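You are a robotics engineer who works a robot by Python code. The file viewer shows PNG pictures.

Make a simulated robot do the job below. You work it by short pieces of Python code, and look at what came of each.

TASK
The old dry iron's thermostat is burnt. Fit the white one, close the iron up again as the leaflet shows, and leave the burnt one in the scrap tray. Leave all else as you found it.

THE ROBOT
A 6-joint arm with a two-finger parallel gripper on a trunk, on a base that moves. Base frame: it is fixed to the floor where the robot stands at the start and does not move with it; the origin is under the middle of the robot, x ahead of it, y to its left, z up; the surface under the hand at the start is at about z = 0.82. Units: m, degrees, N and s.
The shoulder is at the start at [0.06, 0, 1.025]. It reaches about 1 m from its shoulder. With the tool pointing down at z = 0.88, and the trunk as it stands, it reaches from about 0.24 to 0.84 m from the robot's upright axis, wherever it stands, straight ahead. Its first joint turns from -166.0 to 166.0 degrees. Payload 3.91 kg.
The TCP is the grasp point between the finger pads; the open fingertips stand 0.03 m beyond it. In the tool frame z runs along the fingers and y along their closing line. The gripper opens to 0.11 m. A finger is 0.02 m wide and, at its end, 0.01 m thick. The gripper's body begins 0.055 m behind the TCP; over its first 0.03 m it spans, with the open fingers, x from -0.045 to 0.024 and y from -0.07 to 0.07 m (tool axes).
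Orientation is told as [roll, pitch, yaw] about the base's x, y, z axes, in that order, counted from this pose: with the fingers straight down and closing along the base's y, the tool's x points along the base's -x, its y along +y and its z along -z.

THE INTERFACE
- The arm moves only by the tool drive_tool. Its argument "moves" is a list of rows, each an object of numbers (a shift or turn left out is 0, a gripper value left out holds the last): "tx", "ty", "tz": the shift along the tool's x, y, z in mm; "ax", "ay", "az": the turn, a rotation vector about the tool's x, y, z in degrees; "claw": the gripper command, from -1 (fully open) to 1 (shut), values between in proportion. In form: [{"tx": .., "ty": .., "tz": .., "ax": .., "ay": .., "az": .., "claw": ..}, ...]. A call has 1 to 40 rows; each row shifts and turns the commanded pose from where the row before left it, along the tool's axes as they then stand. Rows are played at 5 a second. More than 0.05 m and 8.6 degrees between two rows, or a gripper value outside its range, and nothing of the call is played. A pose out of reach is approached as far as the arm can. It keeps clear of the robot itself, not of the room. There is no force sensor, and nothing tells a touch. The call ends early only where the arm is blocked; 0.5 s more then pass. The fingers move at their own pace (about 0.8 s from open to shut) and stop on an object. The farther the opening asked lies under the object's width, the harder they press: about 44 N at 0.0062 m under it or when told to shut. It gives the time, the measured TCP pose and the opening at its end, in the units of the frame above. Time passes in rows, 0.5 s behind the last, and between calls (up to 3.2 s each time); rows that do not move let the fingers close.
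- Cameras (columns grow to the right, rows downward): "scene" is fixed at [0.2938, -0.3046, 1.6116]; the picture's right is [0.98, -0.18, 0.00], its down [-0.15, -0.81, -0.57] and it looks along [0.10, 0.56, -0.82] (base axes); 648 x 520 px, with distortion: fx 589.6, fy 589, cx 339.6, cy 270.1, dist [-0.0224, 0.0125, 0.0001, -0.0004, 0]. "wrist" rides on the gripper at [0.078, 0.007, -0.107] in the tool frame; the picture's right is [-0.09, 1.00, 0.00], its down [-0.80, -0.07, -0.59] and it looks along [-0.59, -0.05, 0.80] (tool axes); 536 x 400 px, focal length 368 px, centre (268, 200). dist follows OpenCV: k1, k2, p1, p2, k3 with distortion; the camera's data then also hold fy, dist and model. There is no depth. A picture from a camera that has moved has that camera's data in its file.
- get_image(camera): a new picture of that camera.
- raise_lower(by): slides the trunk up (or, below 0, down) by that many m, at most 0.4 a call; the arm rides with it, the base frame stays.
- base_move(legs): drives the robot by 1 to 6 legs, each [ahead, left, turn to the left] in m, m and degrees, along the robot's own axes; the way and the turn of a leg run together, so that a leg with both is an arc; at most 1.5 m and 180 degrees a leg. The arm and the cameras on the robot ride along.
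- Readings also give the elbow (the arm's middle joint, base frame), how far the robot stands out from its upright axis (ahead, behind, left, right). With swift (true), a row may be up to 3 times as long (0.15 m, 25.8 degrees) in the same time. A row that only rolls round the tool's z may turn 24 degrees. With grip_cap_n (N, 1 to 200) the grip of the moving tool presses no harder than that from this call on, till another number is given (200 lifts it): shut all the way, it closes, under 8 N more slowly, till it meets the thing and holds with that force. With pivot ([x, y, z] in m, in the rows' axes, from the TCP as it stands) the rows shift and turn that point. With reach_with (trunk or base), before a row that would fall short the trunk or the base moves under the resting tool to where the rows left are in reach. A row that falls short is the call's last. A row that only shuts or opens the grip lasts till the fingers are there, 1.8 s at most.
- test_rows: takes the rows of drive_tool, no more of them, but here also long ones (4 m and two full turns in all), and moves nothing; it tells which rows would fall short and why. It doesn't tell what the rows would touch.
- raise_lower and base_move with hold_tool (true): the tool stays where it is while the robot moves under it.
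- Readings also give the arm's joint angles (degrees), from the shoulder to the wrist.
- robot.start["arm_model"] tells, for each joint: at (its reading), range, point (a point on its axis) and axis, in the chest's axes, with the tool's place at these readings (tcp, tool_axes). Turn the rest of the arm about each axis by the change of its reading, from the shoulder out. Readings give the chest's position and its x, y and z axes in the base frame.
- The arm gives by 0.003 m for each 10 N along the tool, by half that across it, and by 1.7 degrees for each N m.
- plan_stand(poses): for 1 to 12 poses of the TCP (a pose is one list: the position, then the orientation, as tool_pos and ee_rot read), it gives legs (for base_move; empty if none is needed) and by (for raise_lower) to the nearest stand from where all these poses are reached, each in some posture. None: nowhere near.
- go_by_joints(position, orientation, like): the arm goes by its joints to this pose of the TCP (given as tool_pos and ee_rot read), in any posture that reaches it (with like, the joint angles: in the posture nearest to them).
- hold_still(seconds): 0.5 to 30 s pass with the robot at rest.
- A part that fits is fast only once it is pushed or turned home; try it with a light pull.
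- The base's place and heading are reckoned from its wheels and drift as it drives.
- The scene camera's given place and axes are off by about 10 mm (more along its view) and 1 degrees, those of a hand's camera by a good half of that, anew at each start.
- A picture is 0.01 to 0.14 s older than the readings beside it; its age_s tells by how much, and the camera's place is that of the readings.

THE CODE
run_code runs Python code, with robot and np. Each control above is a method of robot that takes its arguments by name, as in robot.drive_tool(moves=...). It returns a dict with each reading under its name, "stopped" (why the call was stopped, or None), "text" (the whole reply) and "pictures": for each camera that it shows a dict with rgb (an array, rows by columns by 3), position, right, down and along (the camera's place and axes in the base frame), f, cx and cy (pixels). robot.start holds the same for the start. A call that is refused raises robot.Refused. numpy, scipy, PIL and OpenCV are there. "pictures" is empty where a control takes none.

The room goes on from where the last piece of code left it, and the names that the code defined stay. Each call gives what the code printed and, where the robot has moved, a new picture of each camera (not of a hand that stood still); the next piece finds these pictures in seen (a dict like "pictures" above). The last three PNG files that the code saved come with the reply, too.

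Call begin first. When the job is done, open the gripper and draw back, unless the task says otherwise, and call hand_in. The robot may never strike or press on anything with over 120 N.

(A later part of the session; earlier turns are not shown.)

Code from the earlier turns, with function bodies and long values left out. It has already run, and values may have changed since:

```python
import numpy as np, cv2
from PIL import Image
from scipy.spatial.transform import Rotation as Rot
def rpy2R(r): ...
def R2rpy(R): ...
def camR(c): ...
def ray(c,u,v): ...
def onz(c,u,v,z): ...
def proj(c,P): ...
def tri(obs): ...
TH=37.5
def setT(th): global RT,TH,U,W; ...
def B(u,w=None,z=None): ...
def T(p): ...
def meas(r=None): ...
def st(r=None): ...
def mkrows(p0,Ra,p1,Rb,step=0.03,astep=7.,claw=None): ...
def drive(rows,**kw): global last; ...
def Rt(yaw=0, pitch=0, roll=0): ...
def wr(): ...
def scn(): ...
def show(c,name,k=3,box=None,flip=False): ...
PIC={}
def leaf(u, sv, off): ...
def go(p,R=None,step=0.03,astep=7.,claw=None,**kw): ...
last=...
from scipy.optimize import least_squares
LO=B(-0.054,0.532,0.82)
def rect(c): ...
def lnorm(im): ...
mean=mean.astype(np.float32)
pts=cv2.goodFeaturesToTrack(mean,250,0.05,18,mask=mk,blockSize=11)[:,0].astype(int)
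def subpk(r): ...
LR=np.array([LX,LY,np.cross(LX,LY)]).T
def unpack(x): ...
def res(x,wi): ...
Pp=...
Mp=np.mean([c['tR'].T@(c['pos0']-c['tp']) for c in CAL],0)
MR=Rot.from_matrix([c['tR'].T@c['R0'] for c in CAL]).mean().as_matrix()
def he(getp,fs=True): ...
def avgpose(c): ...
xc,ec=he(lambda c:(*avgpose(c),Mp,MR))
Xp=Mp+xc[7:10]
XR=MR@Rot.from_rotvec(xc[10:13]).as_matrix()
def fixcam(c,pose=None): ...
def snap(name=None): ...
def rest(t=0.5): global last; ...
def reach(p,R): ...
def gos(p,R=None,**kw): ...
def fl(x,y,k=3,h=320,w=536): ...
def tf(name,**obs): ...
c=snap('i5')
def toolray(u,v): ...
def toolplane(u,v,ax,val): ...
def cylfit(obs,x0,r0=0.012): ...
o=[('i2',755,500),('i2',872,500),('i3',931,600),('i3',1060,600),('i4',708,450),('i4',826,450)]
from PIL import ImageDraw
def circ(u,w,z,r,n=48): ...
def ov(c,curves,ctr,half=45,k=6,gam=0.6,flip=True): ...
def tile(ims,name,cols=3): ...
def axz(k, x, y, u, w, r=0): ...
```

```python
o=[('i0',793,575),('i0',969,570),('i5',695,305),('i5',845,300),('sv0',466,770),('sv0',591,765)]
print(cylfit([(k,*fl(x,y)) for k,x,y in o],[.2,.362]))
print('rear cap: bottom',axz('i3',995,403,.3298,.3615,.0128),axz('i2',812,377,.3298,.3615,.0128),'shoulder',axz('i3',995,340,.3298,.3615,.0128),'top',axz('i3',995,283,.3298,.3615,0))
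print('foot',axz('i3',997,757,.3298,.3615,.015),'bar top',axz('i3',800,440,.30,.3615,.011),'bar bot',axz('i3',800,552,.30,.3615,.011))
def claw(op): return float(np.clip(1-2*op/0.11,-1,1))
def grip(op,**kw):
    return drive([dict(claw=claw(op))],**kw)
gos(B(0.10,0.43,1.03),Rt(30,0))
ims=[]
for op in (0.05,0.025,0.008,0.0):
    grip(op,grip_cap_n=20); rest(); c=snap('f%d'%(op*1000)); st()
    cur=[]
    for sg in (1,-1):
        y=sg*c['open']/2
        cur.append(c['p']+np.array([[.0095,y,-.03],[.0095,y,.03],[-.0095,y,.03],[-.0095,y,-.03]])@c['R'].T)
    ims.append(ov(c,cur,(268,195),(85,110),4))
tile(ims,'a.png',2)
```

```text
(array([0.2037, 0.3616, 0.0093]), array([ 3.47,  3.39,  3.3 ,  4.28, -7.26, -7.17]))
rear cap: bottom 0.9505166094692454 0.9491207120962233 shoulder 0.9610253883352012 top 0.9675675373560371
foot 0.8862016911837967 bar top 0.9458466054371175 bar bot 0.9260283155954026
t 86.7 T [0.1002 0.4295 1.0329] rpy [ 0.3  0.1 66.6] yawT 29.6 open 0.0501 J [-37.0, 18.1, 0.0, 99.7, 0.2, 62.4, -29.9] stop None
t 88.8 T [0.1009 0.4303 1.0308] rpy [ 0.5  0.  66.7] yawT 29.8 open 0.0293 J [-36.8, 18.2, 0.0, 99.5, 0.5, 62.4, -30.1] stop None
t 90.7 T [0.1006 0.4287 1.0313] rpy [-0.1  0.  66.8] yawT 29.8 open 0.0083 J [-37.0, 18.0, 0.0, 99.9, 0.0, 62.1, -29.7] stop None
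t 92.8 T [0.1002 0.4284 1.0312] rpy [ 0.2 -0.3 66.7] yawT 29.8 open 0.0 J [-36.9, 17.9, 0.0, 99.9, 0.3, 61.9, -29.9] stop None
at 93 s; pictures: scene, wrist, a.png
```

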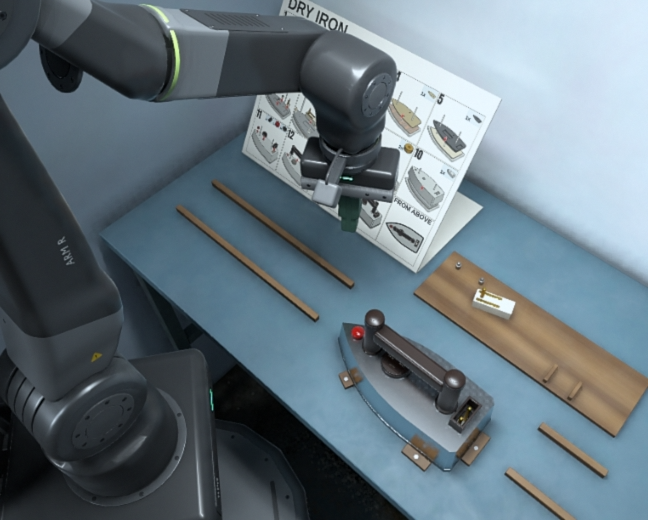

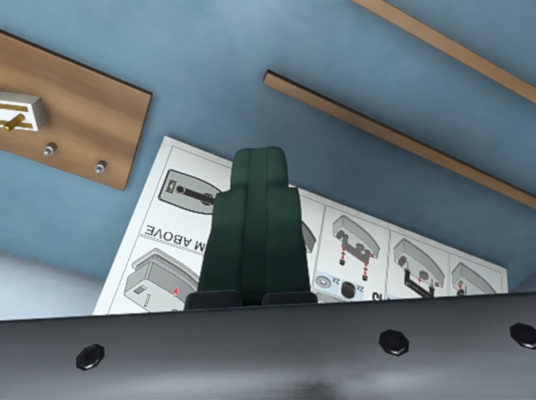

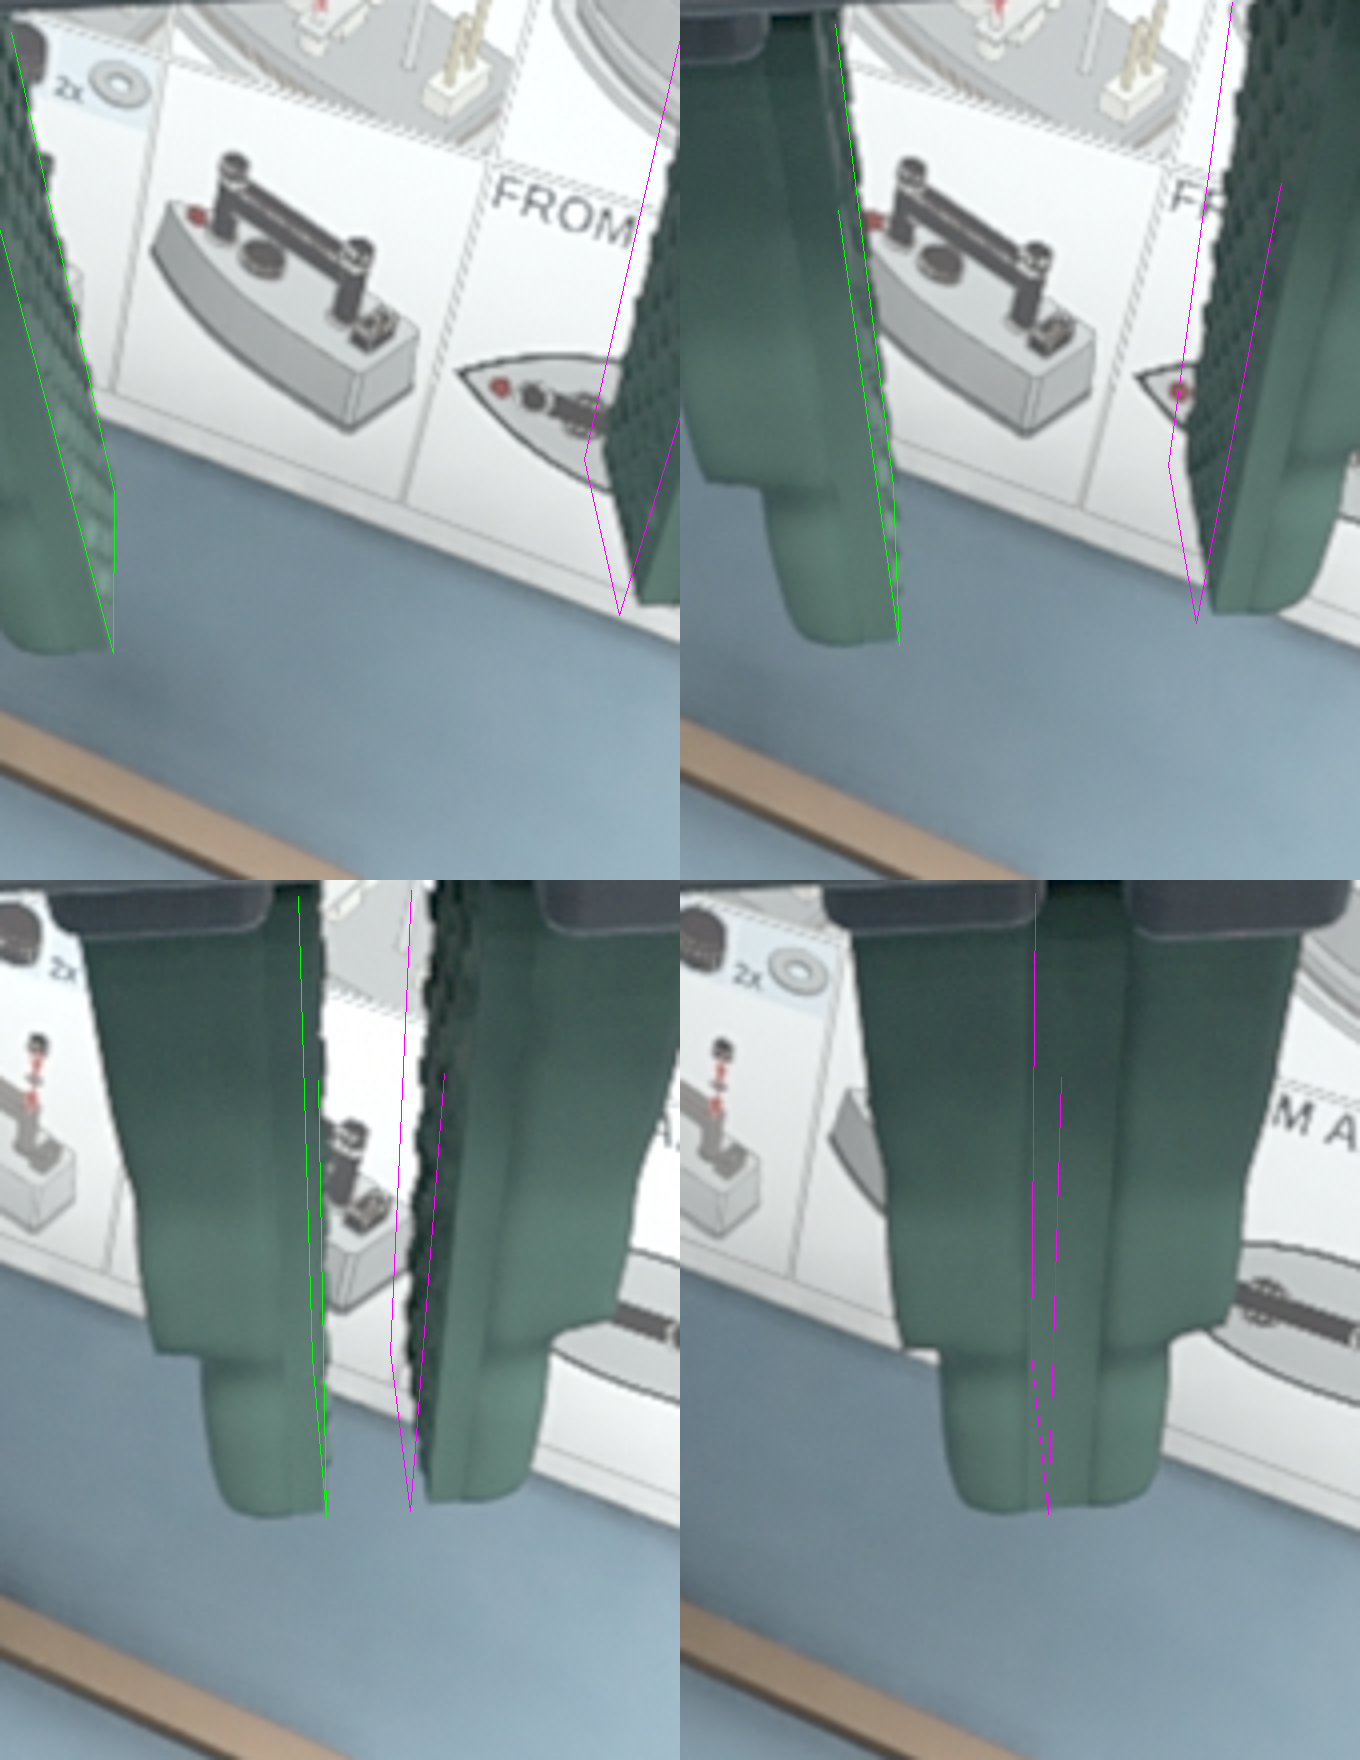

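```python
G_=Rot.from_rotvec(xc[3:6]).as_matrix()
LPW=LO+xc[:3]+(1+xc[6])*((Pp@LR[:,:2].T)@G_.T)   # leaflet points in the base frame
def Kof(c): return np.array([[c['f'],0,c['cx']],[0,c['f'],c['cy']],[0,0,1]])
def fmask(c):
    m=np.full((400,536),255,np.uint8)
    cv2.fillPoly(m,[np.array([(0,314),(536,286),(536,400),(0,400)])],0)
    for sg in (1,-1):
        y=sg*c['open']/2
        P=np.array([[x,y+sg*dy,z] for x in (-.013,.013) for z,dys in ((.032,(-.002,.011)),(.012,(-.002,.016)),(-.05,(-.002,.02))) for dy in dys])
        q=(P-Xp)@XR; uv=q[:,:2]/q[:,2:]*368.3+[268,200]
        cv2.fillConvexPoly(m,cv2.convexHull(uv.astype(np.int32)),0)
    return m
def pnp(c,Pw,uv,p0,Rc0):
    def f(x):
        q=(Pw-p0-x[:3])@(Rc0@Rot.from_rotvec(x[3:]).as_matrix()); return (q[:,:2]/q[:,2:]*368.3+[268,200]-uv).ravel()
    so=least_squares(f,np.zeros(6),loss='soft_l1',f_scale=0.2,x_scale=.001)
    return p0+so.x[:3],Rc0@Rot.from_rotvec(so.x[3:]).as_matrix(),np.sqrt(np.mean(so.fun**2))
def leafpose(c):
    p0=np.array(c['position']);Rc=camR(c); g=cv2.cvtColor(c['rgb'],cv2.COLOR_RGB2GRAY); M=fmask(c)
    for it in range(2):
        q=(LPW-p0)@Rc; uv=q[:,:2]/q[:,2:]*368.3+[268,200]
        H,_=cv2.findHomography(pts.astype(float),uv)
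        w=lnorm(cv2.warpPerspective(g,H,(968,720),flags=cv2.INTER_CUBIC|cv2.WARP_INVERSE_MAP))
        mm=cv2.erode(cv2.warpPerspective(M,H,(968,720),flags=cv2.INTER_NEAREST|cv2.WARP_INVERSE_MAP),np.ones((45,45)),borderValue=0)>0
        I=[];UV=[];S=10
        for j,(x,y) in enumerate(pts):
            if not mm[y,x]: continue
            qq=subpk(cv2.matchTemplate(w[y-14-S:y+15+S,x-14-S:x+15+S],mean[y-14:y+15,x-14:x+15],cv2.TM_CCOEFF_NORMED))
            if qq is None or qq[2]<0.85: continue
            h=H@np.array([x+qq[0]-S,y+qq[1]-S,1]); I.append(j); UV.append(h[:2]/h[2])
        p0,Rc,e=pnp(c,LPW[I],np.array(UV),p0,Rc)
    R=Rc@XR.T; return p0-R@Xp,R,len(I),e
def rep(c,tag=''):
    p,R,n_,e=leafpose(c); print(tag,'true',np.round(T(p)*1000,2),np.round(R2rpy(R),2),'read',np.round(T(c['tp']-p)*1000,1),np.round(R2rpy(c['tR'])-R2rpy(R),2),'cam',np.round(T(2*c['p']-c['tp']-p)*1000,1),n_,round(e,2)); return p,R
for k in ['f50','f25','f8','f0']: rep(PIC[k],k)
grip(0.11); rest(1); gos(B(-0.04,0.51,1.02),Rt(0,0)); rest(); rep(snap(),'start')
for row in [{},{},{},dict(ty=.5),dict(ty=.5),dict(ty=-.5),dict(ty=-.5),dict(tx=.5),dict(tx=.5),dict(tx=-.5),dict(tx=-.5),dict(tz=1),dict(tz=1),dict(tz=-2),dict(ty=5),dict(ty=-5)]:
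    drive([row or dict(tx=0)]); rest(); rep(snap(),str(row))
```

```text
f50 true [ 100.91  429.95 1030.95] [ 0.46  0.26 66.96] read [-0.7 -0.4  1.9] [-0.16 -0.16 -0.36] cam [ 0.1 -1.6  0.5] 17 0.04
f25 true [ 100.9   430.45 1031.23] [ 0.5   0.11 66.78] read [ 0.  -0.2 -0.4] [ 0.   -0.11 -0.08] cam [ 0.4 -0.4  0.9] 11 0.04
f8 true [ 100.73  428.88 1031.24] [-0.1   0.05 66.73] read [-0.1 -0.2  0.1] [-0.   -0.05  0.07] cam [ 0.6 -0.8  1.3] 10 0.05
f0 true [ 100.42  428.66 1030.98] [ 0.1  -0.3  66.74] read [-0.2 -0.3  0.2] [ 0.1   0.   -0.04] cam [ 1.5  0.1 -0.5] 19 0.05
start true [ -38.89  509.94 1020.96] [ 0.06  0.3  37.14] read [ 0.5 -0.3 -0.5] [ 0.04  0.   -0.04] cam [ 0.1 -1.4  0.8] 65 0.06
{} true [ -38.91  509.97 1020.95] [ 0.06  0.3  37.15] read [ 0.5 -0.3 -0.5] [ 0.04 -0.   -0.05] cam [ 0.2 -1.4  0.8] 65 0.06
{} true [ -38.91  509.97 1020.95] [ 0.05  0.3  37.15] read [ 0.5 -0.2 -0.4] [ 0.05 -0.   -0.05] cam [ 0.2 -1.4  0.8] 65 0.06
{} true [ -38.91  509.98 1020.95] [ 0.06  0.31 37.15] read [ 0.5 -0.2 -0.5] [ 0.04 -0.01 -0.05] cam [ 0.2 -1.4  0.8] 65 0.06
{'ty': 0.5} true [ -38.92  510.38 1020.26] [ 0.05  0.33 37.14] read [-0.8  1.6 -0.8] [ 0.05 -0.03 -0.04] cam [0.4 0.2 0.7] 65 0.06
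{'ty': 0.5} true [ -39.66  509.98 1020.64] [ 0.04  0.34 37.14] read [-0.5  0.1 -0. ] [ 0.06 -0.04 -0.04] cam [ 0.5 -0.4 -0.3] 66 0.05
{'ty': -0.5} true [ -39.65  509.99 1020.61] [ 0.04  0.33 37.14] read [-0.5  0.1 -0. ] [ 0.06 -0.03 -0.04] cam [ 0.5 -0.4 -0.2] 66 0.05
{'ty': -0.5} true [ -38.83  510.02 1019.85] [ 0.05  0.35 37.13] read [0.8 0.5 0.5] [ 0.05 -0.05 -0.03] cam [1.3 1.1 0.6] 65 0.05
{'tx': 0.5} true [ -38.88  509.98 1019.77] [ 0.05  0.34 37.13] read [0.8 0.5 0.4] [ 0.05 -0.04 -0.03] cam [1.2 1.1 0.6] 65 0.05
{'tx': 0.5} true [ -38.12  509.52 1019.11] [ 0.05  0.34 37.13] read [-1.1  0.3 -0. ] [ 0.05 -0.04 -0.03] cam [ 1.5 -0.9  0.4] 65 0.05
{'tx': -0.5} true [ -38.15  509.54 1019.09] [ 0.05  0.34 37.14] read [-1.1  0.2  0. ] [ 0.05 -0.04 -0.04] cam [ 1.4 -0.8  0.4] 65 0.05
{'tx': -0.5} true [ -38.84  510.57 1019.36] [ 0.05  0.32 37.14] read [ 0.2  0.4 -0.2] [ 0.05 -0.02 -0.04] cam [-0.4 -0.3  0.4] 65 0.05
{'tz': 1} true [ -39.56  510.21 1018.64] [ 0.04  0.34 37.14] read [1.3 0.6 0.3] [ 0.06 -0.04 -0.04] cam [0.1 0.5 0.6] 66 0.06
{'tz': 1} true [ -39.52  510.47 1017.94] [ 0.04  0.32 37.13] read [-0.8  0.1 -0.1] [ 0.06 -0.02 -0.03] cam [ 1.8 -0.1  0.6] 66 0.05
{'tz': -2} true [ -40.21  509.61 1019.42] [ 0.05  0.36 37.14] read [ 0.3 -0.4  0.6] [ 0.05 -0.06 -0.04] cam [ 0.  -0.8  0.6] 66 0.06
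{'ty': 5} true [ -45.36  509.61 1019.98] [ 0.05  0.36 37.14] read [-0.8 -0.  -0.1] [ 0.05  0.04 -0.04] cam [1.1 0.3 0.3] 66 0.05
{'ty': -5} true [ -40.27  509.42 1020.65] [ 0.05  0.32 37.14] read [-0.8  0.8 -0.4] [ 0.05  0.08 -0.04] cam [0.1 0.6 0.2] 66 0.05
at 112 s; pictures: scene, wrist
```

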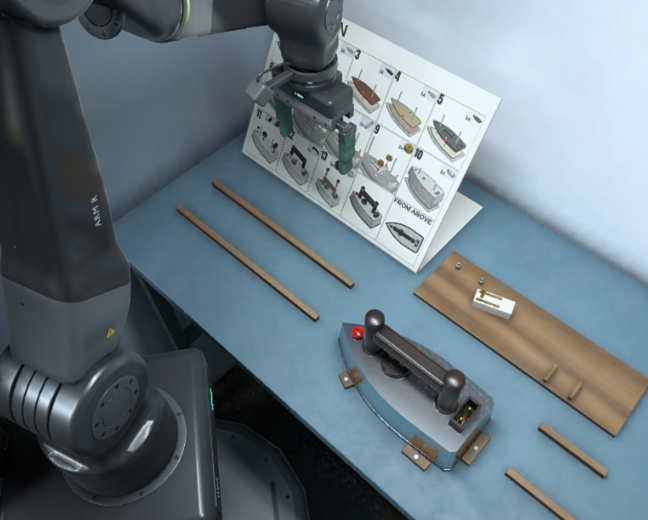

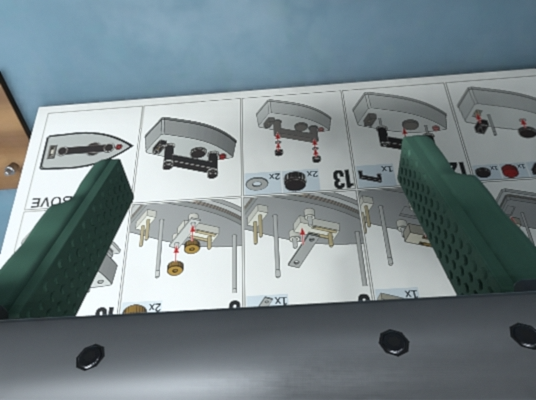

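```python
def rep2(tag):
    c=snap(); p,R,n_,e=leafpose(c); print('%-28s'%tag,np.round(T(p)*1000,2),np.round(R2rpy(R),2),'rd',np.round(T(c['tp']-p)*1000,1),'op',c['open'],'t',last['time']); return p,R
for i in range(6):
    drive([dict(tz=-3),dict(tz=3)]); rest(); rep2('up-down one call')
for i in range(4):
    drive([dict(tz=-3)]);drive([dict(tz=3)]); rest(); rep2('up, down')
for op in (0.09,0.11,0.09,0.11):
    drive([dict(claw=claw(op))]); rest(1); rep2('claw only %.2f'%op)
for op in (0.09,0.11,0.09,0.11):
    drive([dict(claw=claw(op),tz=0.05),dict(tz=-0.05)]); rest(1); rep2('claw+tiny %.2f'%op)
for i in range(4):
    drive([dict(az=20),dict(az=-20)]); rest(); rep2('az 20 -20')
for i in range(4):
    drive([dict(az=1),dict(az=-1)]); rest(); rep2('az 1 -1')
for i in range(4):
    drive([dict(ty=30),dict(ty=-30)]); rest(); rep2('ty 30 -30')
for i in range(5):
    drive([dict(ty=0.2)]); rest(); rep2('ty .2')
```

```text
up-down one call             [ -39.89  510.5  1020.32] [ 0.04  0.35 37.14] rd [ 1.  -0.1 -0.5] op 0.1098 t 113.6
up-down one call             [ -40.5   510.51 1019.91] [ 0.04  0.32 37.13] rd [ 1.  -0.1 -0.5] op 0.1098 t 114.8
up-down one call             [ -39.68  510.42 1019.74] [ 0.05  0.35 37.14] rd [ 1.1 -0.1 -0.5] op 0.1098 t 116.0
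up-down one call             [ -39.62  510.   1019.13] [ 0.04  0.32 37.13] rd [-0.  -0.3  0.3] op 0.1098 t 117.4
up-down one call             [ -39.9   511.13 1020.12] [ 0.04  0.32 37.13] rd [0.6 0.2 0.3] op 0.1098 t 118.5
up-down one call             [ -38.69  510.08 1019.84] [ 0.05  0.36 37.13] rd [-0.5  1.1 -0. ] op 0.1098 t 119.9
up, down                     [ -39.46  510.37 1019.59] [ 0.05  0.37 37.14] rd [-0.   0.2 -0.4] op 0.1098 t 121.4
up, down                     [ -39.19  509.78 1020.13] [ 0.04  0.36 37.13] rd [ 0.2 -0.  -0.4] op 0.1098 t 123.2
up, down                     [ -39.14  510.4  1020.98] [ 0.04  0.37 37.13] rd [-0.6  0.5 -0.3] op 0.1098 t 124.6
up, down                     [ -39.03  511.4  1020.73] [ 0.05  0.36 37.14] rd [-0.4  0.4  0.1] op 0.1098 t 126.2
claw only 0.09               [ -38.91  511.26 1020.85] [-0.14  0.06 37.15] rd [-0.5  0.5  0.1] op 0.0899 t 128.6
claw only 0.11               [ -38.89  510.8  1020.72] [-0.18  0.13 37.15] rd [-0.4  0.5  0.1] op 0.11 t 130.7
claw only 0.09               [ -38.89  511.15 1020.89] [-0.1   0.12 37.14] rd [-0.4  0.5  0. ] op 0.09 t 133.2
claw only 0.11               [ -38.88  511.48 1020.17] [-0.13  0.15 37.14] rd [-0.4  0.6  0.1] op 0.1102 t 135.0
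claw+tiny 0.09               [ -39.43  510.68 1020.38] [-0.07  0.16 37.14] rd [0.  0.4 0.5] op 0.0901 t 137.8
claw+tiny 0.11               [ -39.45  510.17 1020.19] [-0.11  0.23 37.13] rd [-0.2  0.4 -0.3] op 0.1099 t 140.1
claw+tiny 0.09               [ -39.32  510.3  1020.01] [-0.04  0.22 37.13] rd [-0.1  0.4 -0.2] op 0.0901 t 142.7
claw+tiny 0.11               [ -38.6   510.12 1020.63] [-0.08  0.26 37.12] rd [-0.8  0.4  0.7] op 0.1099 t 144.9
az 20 -20                    [ -38.38  510.62 1019.93] [ 0.03  0.24 36.93] rd [ 0.3 -0.2 -0.8] op 0.1099 t 146.2
az 20 -20                    [ -39.13  509.13 1020.02] [ 0.24  0.03 37.21] rd [-0.3  0.3  0.5] op 0.1099 t 147.5
az 20 -20                    [ -39.42  510.61 1019.84] [ 0.09  0.21 37.1 ] rd [-0.1  1.1 -0.6] op 0.1099 t 148.8
az 20 -20                    [ -40.3   510.78 1020.78] [-0.07  0.32 36.89] rd [-0.   0.9 -0.8] op 0.1099 t 150.0
az 1 -1                      [ -39.95  510.81 1020.1 ] [ 0.08  0.15 37.08] rd [-0.2  0.1  0.1] op 0.1099 t 151.3
az 1 -1                      [ -40.38  510.58 1020.37] [ 0.01  0.32 37.09] rd [0.2 0.6 0.3] op 0.1099 t 152.7
az 1 -1                      [ -39.19  510.74 1020.08] [ 0.26  0.07 37.09] rd [-0.  -0.6 -0.9] op 0.1099 t 154.0
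az 1 -1                      [ -39.22  510.34 1019.96] [ 0.19  0.17 37.12] rd [ 1.5  0.1 -0.1] op 0.1099 t 155.3
ty 30 -30                    [ -40.26  508.7  1019.52] [ 0.18  0.15 37.12] rd [ 0.4 -0.4 -0.7] op 0.1099 t 156.6
ty 30 -30                    [ -40.58  507.4  1018.51] [ 0.18  0.16 37.12] rd [ 0.  -0.4  0.3] op 0.1099 t 157.9
ty 30 -30                    [ -39.86  508.21 1018.78] [ 0.18  0.15 37.12] rd [ 1.1  0.9 -0.9] op 0.1099 t 159.2
ty 30 -30                    [ -39.21  509.13 1018.85] [ 0.19  0.15 37.12] rd [-0.5  0.1 -0.6] op 0.1099 t 160.5
ty .2                        [ -39.2   509.45 1019.14] [ 0.18  0.14 37.11] rd [ 0.9  0.2 -0. ] op 0.1099 t 161.3
ty .2                        [ -39.14  509.85 1019.48] [ 0.19  0.18 37.12] rd [ 0.8  0.1 -0.1] op 0.1099 t 162.2
ty .2                        [ -39.85  510.84 1019.73] [ 0.18  0.15 37.11] rd [0.4 1.8 0.4] op 0.1099 t 163.1
ty .2                        [ -39.78  510.   1020.45] [ 0.19  0.17 37.12] rd [ 0.3  0.2 -0.9] op 0.1099 t 164.3
ty .2                        [ -39.79  509.95 1020.41] [ 0.19  0.17 37.11] rd [ 0.3  0.3 -0.8] op 0.1099 t 165.0
at 165 s; pictures: scene, wrist
```

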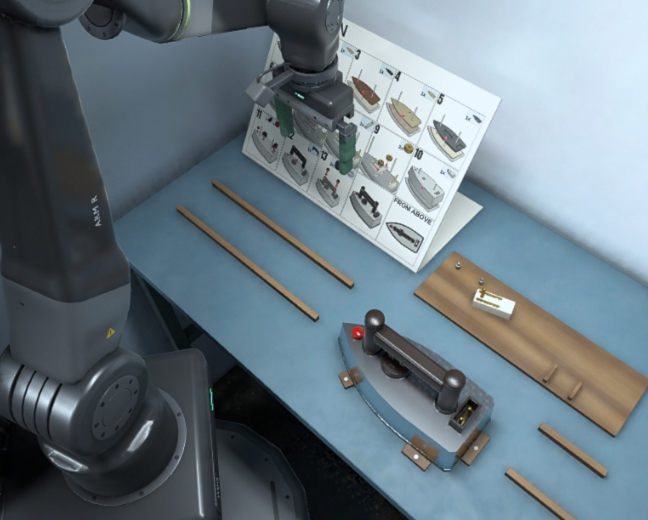

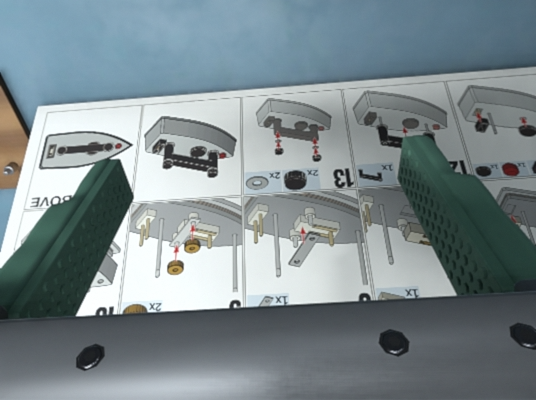

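```python
CP=B(-0.0400,0.5101,1.0200); CR=rpy2R([0.08,0.2,37.1])
def go(p,R=None,step=0.03,astep=7.,claw=None,**kw):
    global CP,CR
    R=CR if R is None else R; p=np.array(p,float)
    r=drive(mkrows(CP,CR,p,R,step,astep,claw),**kw)
    if r['stopped'] or 'out of reach' in r['text']:
        print('NOT REACHED',r['text']); CP,CR=meas(r); raise RuntimeError('stopped')
    CP,CR=p,R
    return r
def reach(p,R):
    t=robot.test_rows(moves=mkrows(CP,CR,np.array(p),R))['text']
    if 'every row' not in t: print('UNREACH',t); return False
    return True
def gos(p,R=None,**kw):
    R=CR if R is None else R
    assert reach(p,R); return go(p,R,**kw)
def cyaw():
    y=R2rpy(CR)[2]-TH; yj=-last['joint angles'][6]-last['joint angles'][0]-TH
    return y+360*np.round((yj-y)/360)
def turn(yaw,astep=20.,dz=0.,**kw):
    # roll about the tool's own z to the given table yaw, optionally rising by dz
    global CP,CR
    d=yaw-cyaw(); 
    if dz: astep=min(astep,8.)
    n=int(max(1,np.ceil(abs(d)/astep)))
    rows=[dict(az=float(-d/n),tz=float(-dz*1000/n)) if dz else dict(az=float(-d/n)) for i in range(n)]
    r=drive(rows,**kw)
    if r['stopped'] or 'out of reach' in r['text']:
        print('NOT REACHED',r['text']); CP,CR=meas(r); raise RuntimeError('stopped')
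    CP=CP-CR[:,2]*dz; CR=CR@Rot.from_rotvec([0,0,-d],degrees=True).as_matrix()
    return r
def off(c=None):
    p,R=(c['p'],c['R']) if c else meas()
    return T(p-CP)*1000,T(Rot.from_matrix(R@CR.T).as_rotvec(degrees=True))
def st(c=None):
    p,R=meas(); dp,dr=off(c)
    print('t',last['time'],'cmd',np.round(T(CP)*1000,1),'yaw',round(cyaw(),1),'off',np.round(dp,1),np.round(dr,2),'open',last['opening'],'J6',last['joint angles'][6],last['stopped'] or '')
gos(B(0.10,0.44,1.04),Rt(0,0)); gos(B(0.30,0.52,1.02),Rt(0,0)); 
TV=[]
for ya in (0,45,90,135,-45,-90,-135,-180):
    turn(ya); a=np.radians(ya); fw=np.array([-np.sin(a),np.cos(a)])
    gos(B(*(np.array([0.285,0.565])-fw*0.035),0.94)); rest(); c=snap('th%d'%ya); c['cp'],c['cR']=CP.copy(),CR.copy(); TV.append(c); st(c)
    gos(B(0.30,0.56,0.97))
tile([ov(c,[],B(0.283,0.565,0.85),(70,60),3,1.0) for c in TV],'a.png',4)
```

```text
t 171.9 cmd [285. 530. 940.] yaw 0.0 off [-0.7 -0.8  1.5] [ 0.12 -0.02  0.16] open 0.1099 J6 -20.5 
t 175.0 cmd [309.7 540.3 940. ] yaw 45.0 off [-0.4 -0.7 -0.1] [ 0.02 -0.01  0.03] open 0.1099 J6 -67.5 
t 178.0 cmd [320. 565. 940.] yaw 90.0 off [ 0.3  1.8 -0.1] [ 0.04 -0.31  0.06] open 0.1099 J6 -112.1 
t 181.3 cmd [309.7 589.7 940. ] yaw 135.0 off [-0.2 -0.3  0.1] [ 0.06 -0.23 -0.08] open 0.1099 J6 -155.4 
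t 185.8 cmd [260.3 540.3 940. ] yaw -45.0 off [ 0.9 -0.   3. ] [ 0.09 -0.14  0.07] open 0.1099 J6 27.3 
t 189.0 cmd [250. 565. 940.] yaw -90.0 off [ 0.9 -0.  -1.9] [-0.01  0.06  0.39] open 0.1099 J6 73.7 
t 192.3 cmd [260.3 589.7 940. ] yaw -135.0 off [-1.5  1.5  0.1] [-0.04 -0.13  0.08] open 0.1099 J6 119.1 
t 195.4 cmd [285. 600. 940.] yaw -180.0 off [-0.5  0.3 -0.6] [0.22 0.07 0.06] open 0.1099 J6 161.9
at 196 s; pictures: scene, wrist, a.png
```

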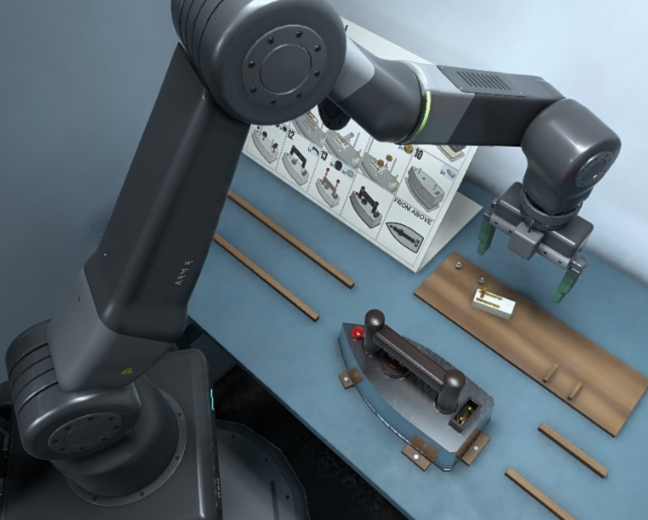

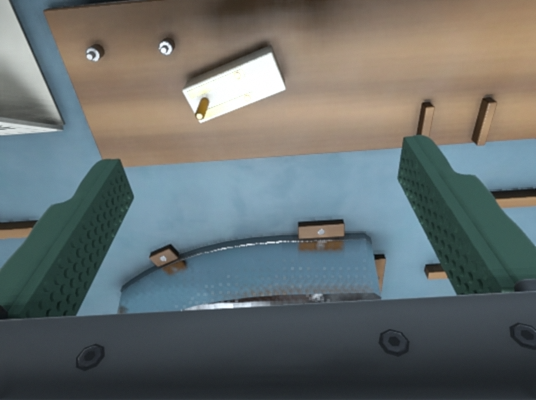

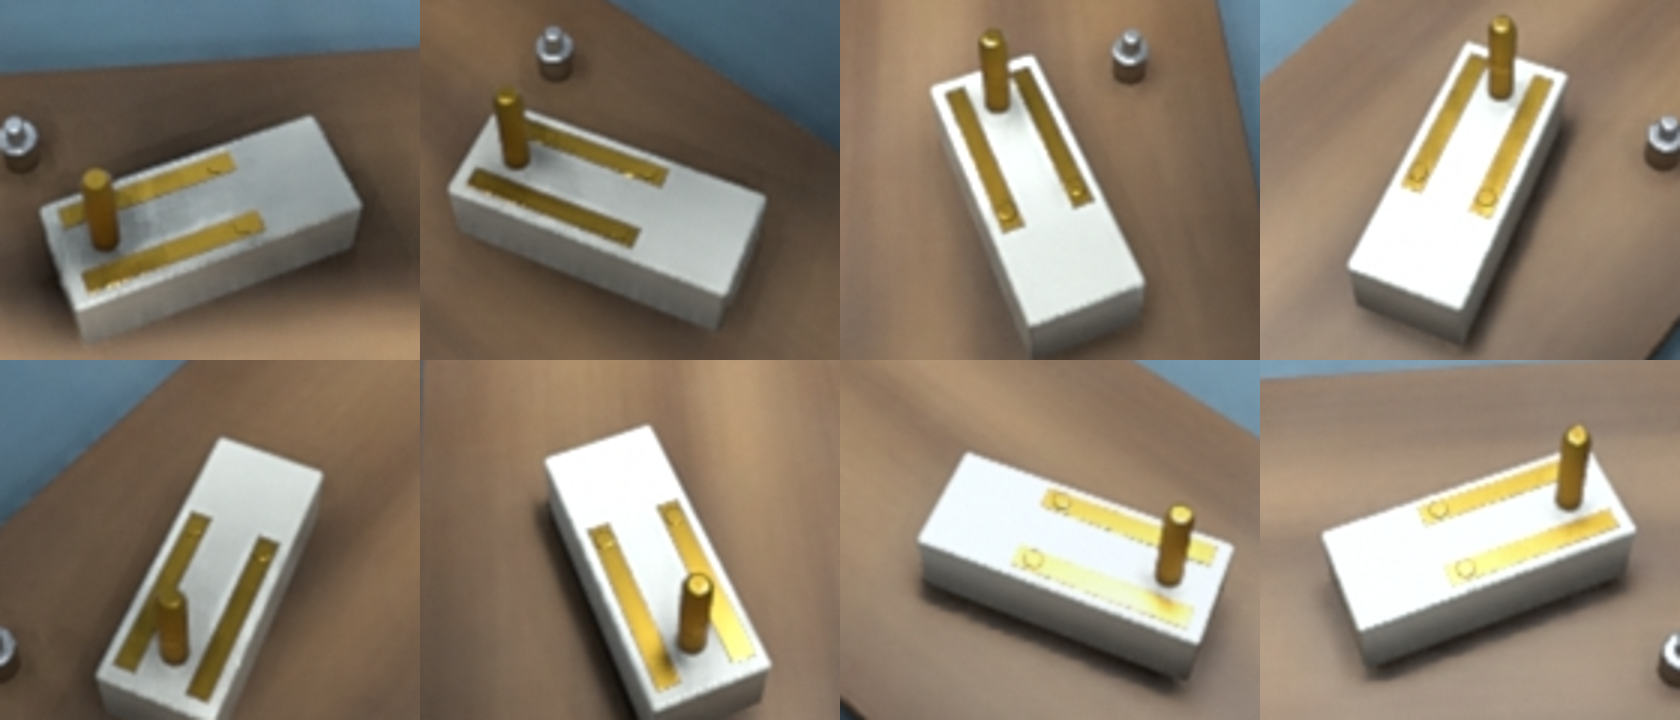

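```python
def ov(c,curves,ctr,half=45,k=6,gam=0.6,flip=True):
    u,v=proj(c,ctr)[0] if len(ctr)==3 else ctr
    hx,hy=(half,half) if np.isscalar(half) else half
    x0,y0=int(round(u))-hx,int(round(v))-hy
    im=Image.fromarray((255*(c['rgb']/255.)**gam).astype(np.uint8)).crop((x0,y0,x0+2*hx,y0+2*hy)).resize((2*hx*k,2*hy*k),Image.BICUBIC)
    d=ImageDraw.Draw(im); cols=['#00ff00','#ff00ff','#00ffff','#ffff00','#ff8000']
    for i,cv in enumerate(curves):
        q=(proj(c,cv)-[x0,y0]+.5)*k-.5
        if len(q)==1: x,y=q[0]; d.line([(x-5,y),(x+5,y)],fill=cols[i%5]); d.line([(x,y-5),(x,y+5)],fill=cols[i%5])
        else: d.line([tuple(p) for p in q],fill=cols[i%5])
    im=im.rotate(180) if flip else im
    im.meta=(c,x0,y0,k,flip,im.width,im.height); return im
TILES={}
def tile(ims,name,cols=3):
    w=max(i.width for i in ims);h=max(i.height for i in ims); rows=(len(ims)+cols-1)//cols
    o=Image.new('RGB',(w*min(cols,len(ims)),h*rows))
    for i,m in enumerate(ims): o.paste(m,(i%cols*w,i//cols*h))
    if name.endswith('.png'): o.save(name)
    TILES[name[0]]=([getattr(m,'meta',None) for m in ims],w,h,cols)
def px(x,y,name='a'):
    ms,w,h,cols=TILES[name]; i=int(y//h)*cols+int(x//w); c,x0,y0,k,flip,iw,ih=ms[i]; x-=x//w*w; y-=y//h*h
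    if flip: x,y=iw-1-x,ih-1-y
    return c,x0+(x+.5)/k-.5,y0+(y+.5)/k-.5
tile([ov(c,[],B(0.283,0.565,0.85),(70,60),3,1.0) for c in TV],'a',4)
TO={'A':[(78,307),(447,188),(930,87),(1467,42),(770,665),(1233,545)],'B':[(40,210),(1031,55),(1567,74),(96,676),(652,709),(1197,642),(1636,530)],
'C':[(312,115),(767,196),(1144,281),(1461,311),(220,437),(544,460),(918,541),(1361,630)],'D':[(362,207),(724,294),(1029,326),(1348,265),(323,472),(650,425),(967,452),(1322,535)],
'S':[(96,177),(508,97),(991,38),(1503,24),(172,598),(698,582),(1181,514),(1577,434)],'P2':[(15,123),(553,33),(1132,37),(1667,122)]}
TO={k:[px(*q) for q in v] for k,v in TO.items()}
def ba(TO,fitX=False,sp=0.00045,sr=0.06,spx=0.4,apply=False):
    cs=[]; 
    for v in TO.values():
        for c,_,_ in v:
            if not any(c is d for d in cs): cs.append(c)
    ix=lambda c:[i for i,d in enumerate(cs) if d is c][0]
    ks=list(TO); P0=np.array([tri(TO[k])[0] for k in ks]); n=len(cs)
    def f(x):
        dc=x[:6*n].reshape(n,6); P=P0+x[6*n:-2].reshape(-1,3); dX=np.r_[x[-2:],0]; out=[]
        for j,k in enumerate(ks):
            for c,u,v in TO[k]:
                i=ix(c); R=Rot.from_rotvec(dc[i,3:]).as_matrix()@c['R']; q=(P[j]-(c['p']+dc[i,:3]+R@(Xp+dX)))@(R@XR)
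                out+=list((q[:2]/q[2]*368.3+[268,200]-[u,v])/spx)
        return np.r_[out,(dc[:,:3]/sp).ravel(),(np.degrees(dc[:,3:])/sr).ravel(),x[-2:]/(0.003 if fitX else 1e-6)]
    so=least_squares(f,np.zeros(6*n+3*len(ks)+2),x_scale=.001); sd=np.sqrt(np.diag(np.linalg.inv(so.jac.T@so.jac)))
    P=P0+so.x[6*n:-2].reshape(-1,3); no=2*sum(len(v) for v in TO.values())
    print('rms px',np.sqrt(np.mean(so.fun[:no]**2))*spx,'max',np.abs(so.fun[:no]).max()*spx,'dX',so.x[-2:]*1000,sd[-2:]*1000,'pose corr rms',np.std(so.x[:6*n].reshape(n,6)[:,:3])*1000)
    for j,k in enumerate(ks): print(' ',k,np.round(T(P[j])*1000,1),'sd',np.round(sd[6*n+3*j:6*n+3*j+3]*1000,1))
    if apply:
        dc=so.x[:6*n].reshape(n,6)
        for i,c in enumerate(cs): fixcam(c,(c['p']+dc[i,:3],Rot.from_rotvec(dc[i,3:]).as_matrix()@c['R']))
    return dict(zip(ks,T(P)))
r=ba(TO,True)
```

```text
rms px 0.3054735125379454 max 0.7897247310989428 dX [0.3069 0.628 ] [2.9333 0.2861] pose corr rms 0.2866270192632153
  A [255.6 540.8 846.1] sd [1.  0.3 5. ]
  B [248.5 563.1 845.9] sd [0.6 0.7 5. ]
  C [305.4 581.1 845.7] sd [0.7 0.3 5. ]
  D [312.5 558.4 845.8] sd [0.3 0.7 5. ]
  S [261.4 554.8 868.9] sd [0.6 0.4 4.4]
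  P2 [242.4 586.2 842.5] sd [0.3 1.2 5.1]
at 196 s; pictures: none, as the robot has not moved
```

```python
Xp=Xp+[0,0.00085,0]
for c in PIC.values():
    if 'p' in c: fixcam(c,(c['p'],c['R']))
WT=r
def snap(name=None):
    c=robot.get_image(camera='wrist')['pictures']['wrist']
    c['tp'],c['tR']=meas(last); c['open']=last['opening']; c['J']=last['joint angles']
    c['pos0']=np.array(c['position']); c['R0']=camR(c); fixcam(c); c['cp'],c['cR']=CP.copy(),CR.copy()
    if name: PIC[name]=c
    return c
def look(name=None,t=0.6):
    rest(t); c=snap(name); st(c); return c
def grip(op,cap=None,wait=1.0):
    kw={} if cap is None else dict(grip_cap_n=cap)
    drive([dict(claw=claw(op))],**kw); rest(wait); return last['opening']
gos(B(0.30,0.50,1.03)); turn(-90); gos(B(0.1965,0.3615,1.03)); grip(0.055,200)
V=[]
gos(B(0.1965,0.3615,0.995)); V.append(look('cf-90'))
turn(0); V.append(look('cf0'))
turn(90); V.append(look('cf90'))
gos(B(0.1965,0.3615,1.01)); gos(B(0.3298,0.3615,1.01)); gos(B(0.3298,0.3615,0.995)); V.append(look('cr90'))
turn(0); V.append(look('cr0'))
turn(-90); V.append(look('cr-90'))
ims=[]
for i,c in enumerate(V):
    u=0.1965 if i<3 else 0.3298
    ims.append(ov(c,[circ(u,.3615,.950,.0128),circ(u,.3615,.961,.0128)],B(u,.3615,.955),50,5))
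tile(ims,'a.png')
```

```text
t 203.6 cmd [196.5 361.5 995. ] yaw -90.0 off [-0.3  0.7 -1.5] [ 0.05  0.12 -0.01] open 0.0545 J6 73.5 
t 205.7 cmd [196.5 361.5 995. ] yaw 0.0 off [-0.7 -0.6  0.3] [ 0.15 -0.07 -0.04] open 0.0545 J6 -16.4 
t 207.7 cmd [196.5 361.5 995. ] yaw 90.0 off [-0.8  0.   1.4] [0.13 0.08 0.15] open 0.0545 J6 -106.5 
t 211.1 cmd [329.8 361.5 995. ] yaw 90.0 off [1.5 2.3 2.2] [0.08 0.12 0.16] open 0.0545 J6 -124.6 
t 213.0 cmd [329.8 361.5 995. ] yaw 0.0 off [-0.2  0.2  2. ] [ 0.08 -0.04  0.08] open 0.0545 J6 -34.4 
t 215.1 cmd [329.8 361.5 995. ] yaw -90.0 off [-0.9  1.  -0.3] [ 0.05 -0.04  0.18] open 0.0545 J6 55.6
at 215 s; pictures: scene, wrist, a.png
```

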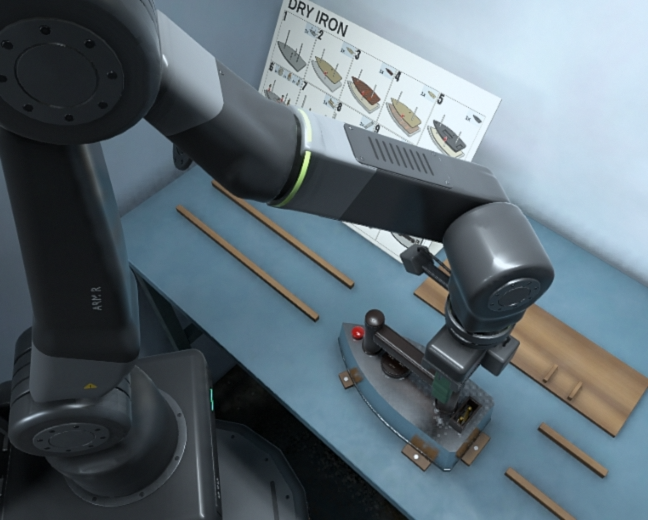

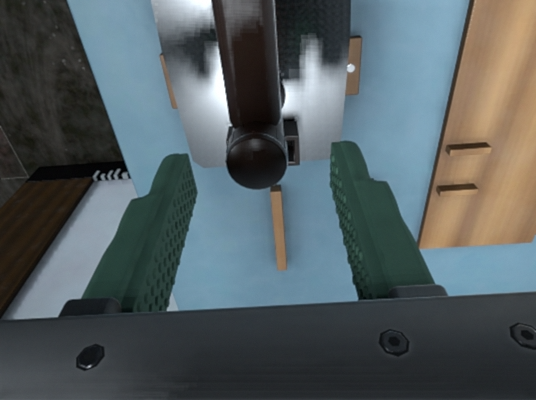

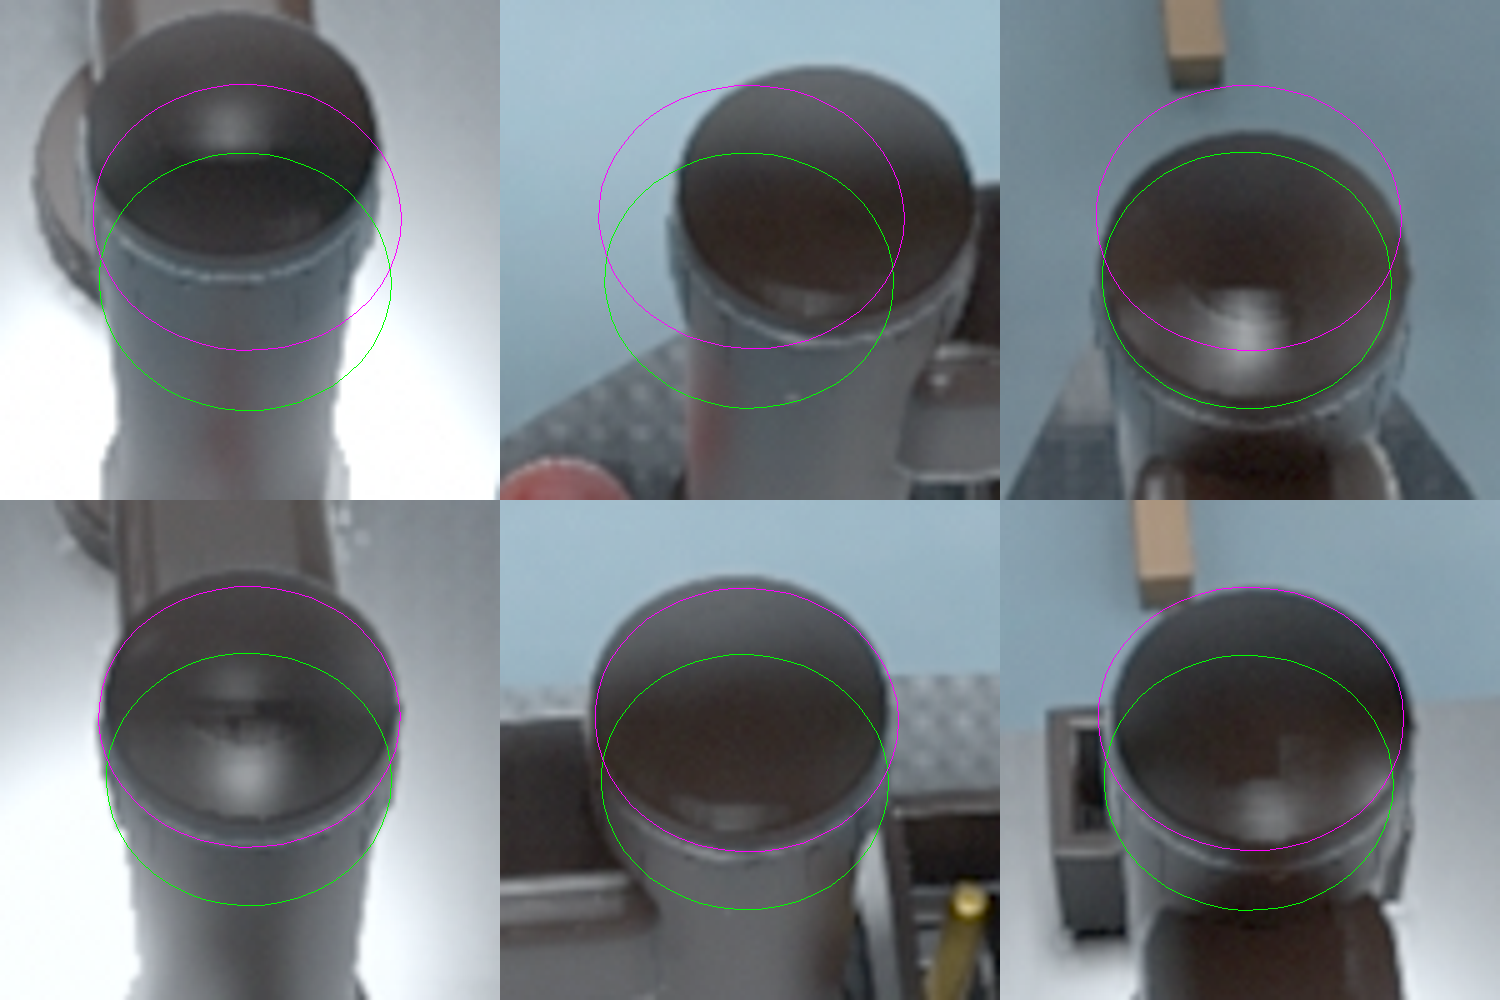

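```python
fF,e=cylfit([px(*q) for q in [(82,150),(382,150),(667,215),(978,215),(1092,285),(1411,280)]],[.2026,.3617]); print(fF,e)
fR,e=cylfit([px(*q) for q in [(97,725),(403,715),(583,720),(891,720),(1108,735),(1416,730)]],[.3293,.3612]); print(fR,e)
SF=np.array([fF[0],fF[1]]); SR=(fR[:2]+[.3298,.3612])/2
turn(-190); gos(B(*SR,0.9805)); V=[look()]
print(grip(0.0,30)); V.append(look())
turn(-170,astep=5); V.append(look())
turn(-140,astep=8); V.append(look())
def tcrop(c,ctr=(258,165),half=(60,50),k=6,gam=0.5,curves=[]): return ov(c,curves,ctr,half,k,gam)
tile([tcrop(c) for c in V],'a.png',2)
```

```text
[0.2025 0.3617 0.0128] [ 0.28 -0.73  0.16  0.07  0.6  -0.38]
[0.329  0.3612 0.0129] [-0.32  0.65 -0.05 -0.08 -0.59  0.4 ]
t 217.7 cmd [329.4 361.2 980.5] yaw -190.0 off [0.  1.7 0. ] [ 0.05 -0.19 -0.06] open 0.0545 J6 155.9 
0.0248
t 221.2 cmd [329.4 361.2 980.5] yaw -190.0 off [-0.7  1.7 -0.3] [-0.17 -0.04 -0.11] open 0.0248 J6 155.9 
t 223.0 cmd [329.4 361.2 980.5] yaw -170.0 off [-1.1  1.5 -0.1] [ 0.13  0.07 -0.15] open 0.0248 J6 135.7 
t 224.7 cmd [329.4 361.2 980.5] yaw -140.0 off [-0.8  1.4  0.6] [0.03 0.09 0.25] open 0.0248 J6 105.3
at 225 s; pictures: scene, wrist, a.png
```

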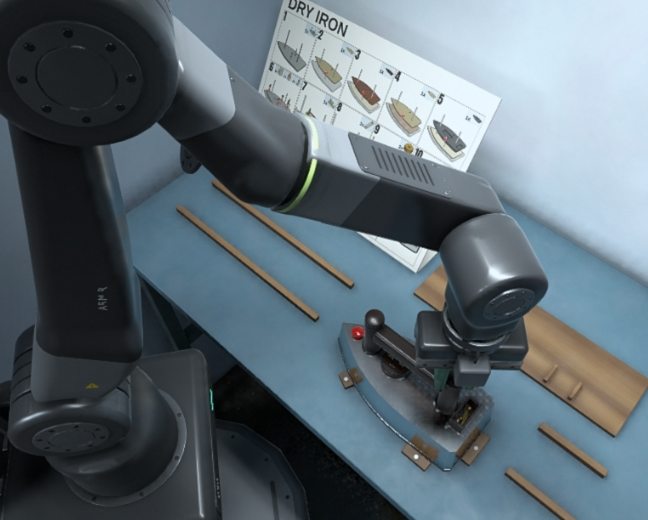

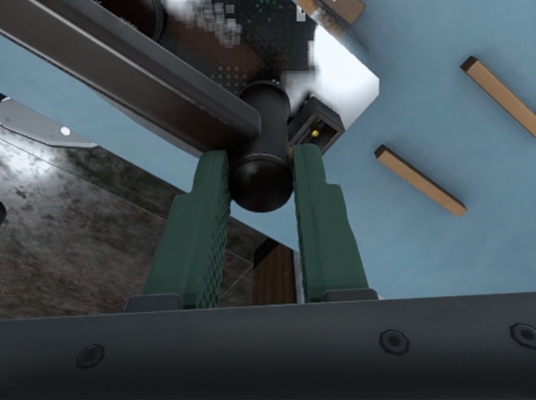

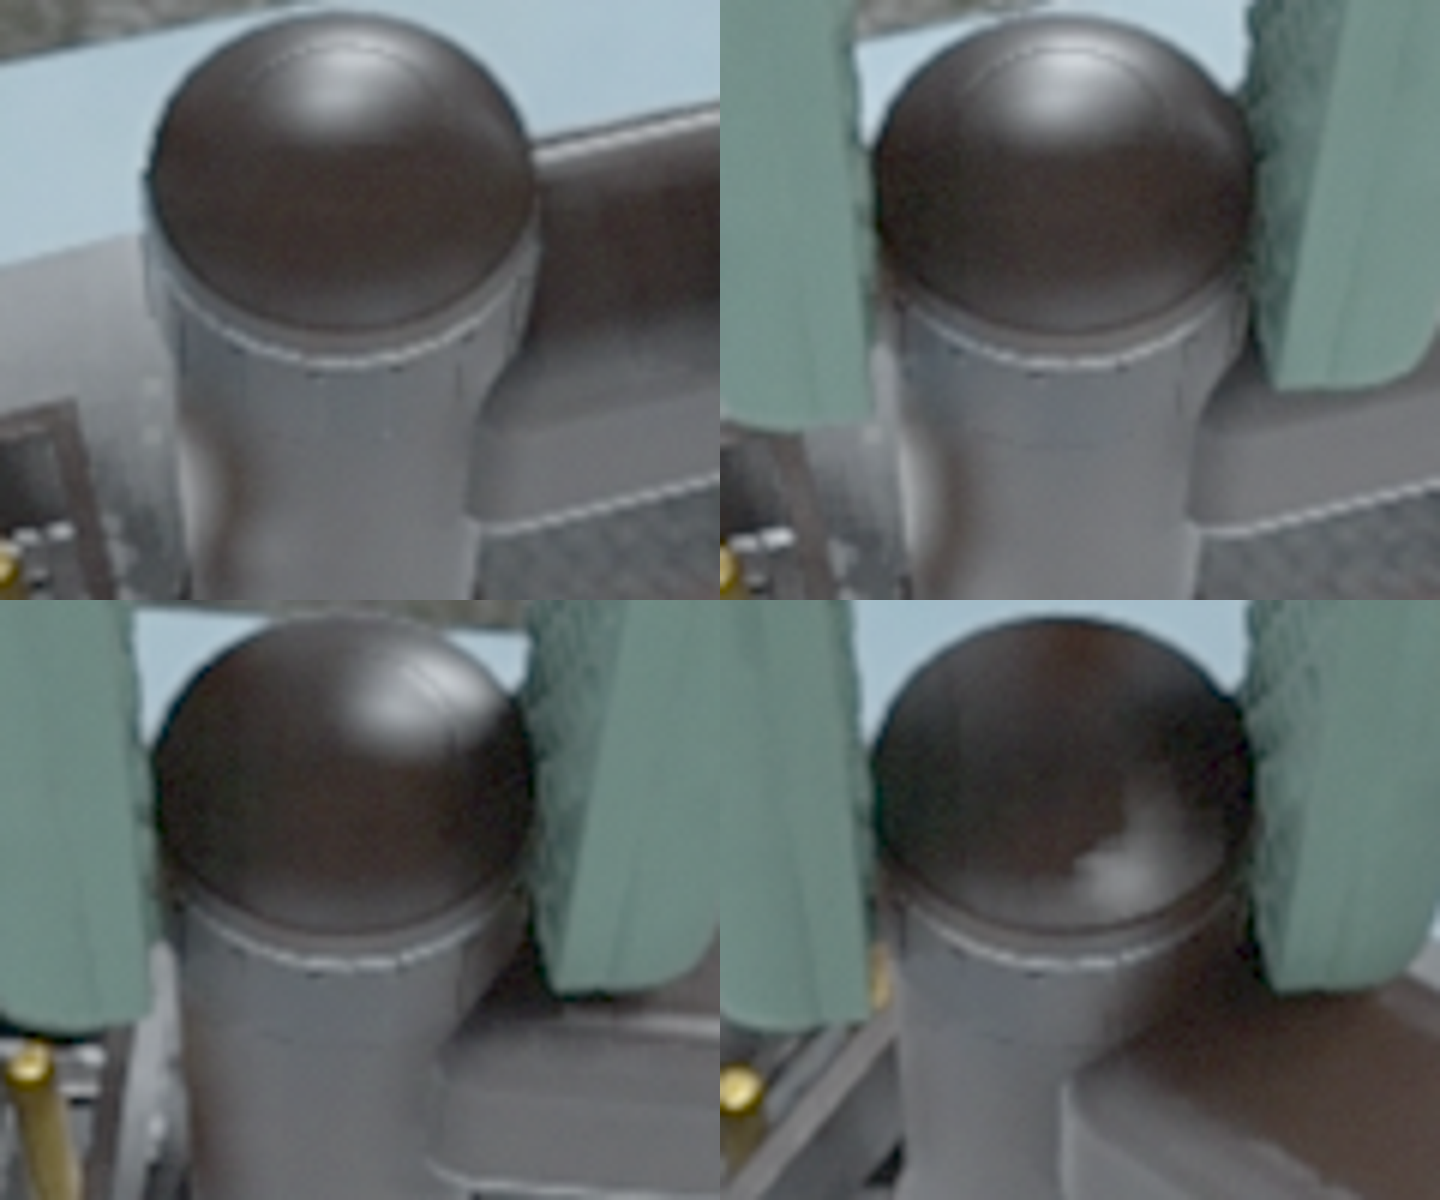

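```python
V=[]
for ya in (-90,0,90,130):
    d=ya-cyaw(); turn(ya,astep=8,dz=0.0015*d/360); V.append(look())
tile([tcrop(c,half=(60,60),k=5) for c in V],'a.png',2)
```

```text
t 227.0 cmd [329.4 361.2 980.7] yaw -90.0 off [-1.4  0.4  0.3] [0.09 0.   0.22] open 0.0248 J6 55.5 
t 230.3 cmd [329.4 361.2 981.1] yaw 0.0 off [-0.3 -0.6 -0.3] [-0.09  0.19  0.21] open 0.0248 J6 -34.6 
t 233.6 cmd [329.4 361.2 981.5] yaw 90.0 off [ 0.4  0.1 -0.9] [-0.09 -0.06  0.02] open 0.0248 J6 -124.3 
t 235.8 cmd [329.4 361.2 981.6] yaw 130.0 off [ 0.3  0.1 -1.4] [0.03 0.08 0.03] open 0.0248 J6 -164.6
at 236 s; pictures: scene, wrist, a.png
```

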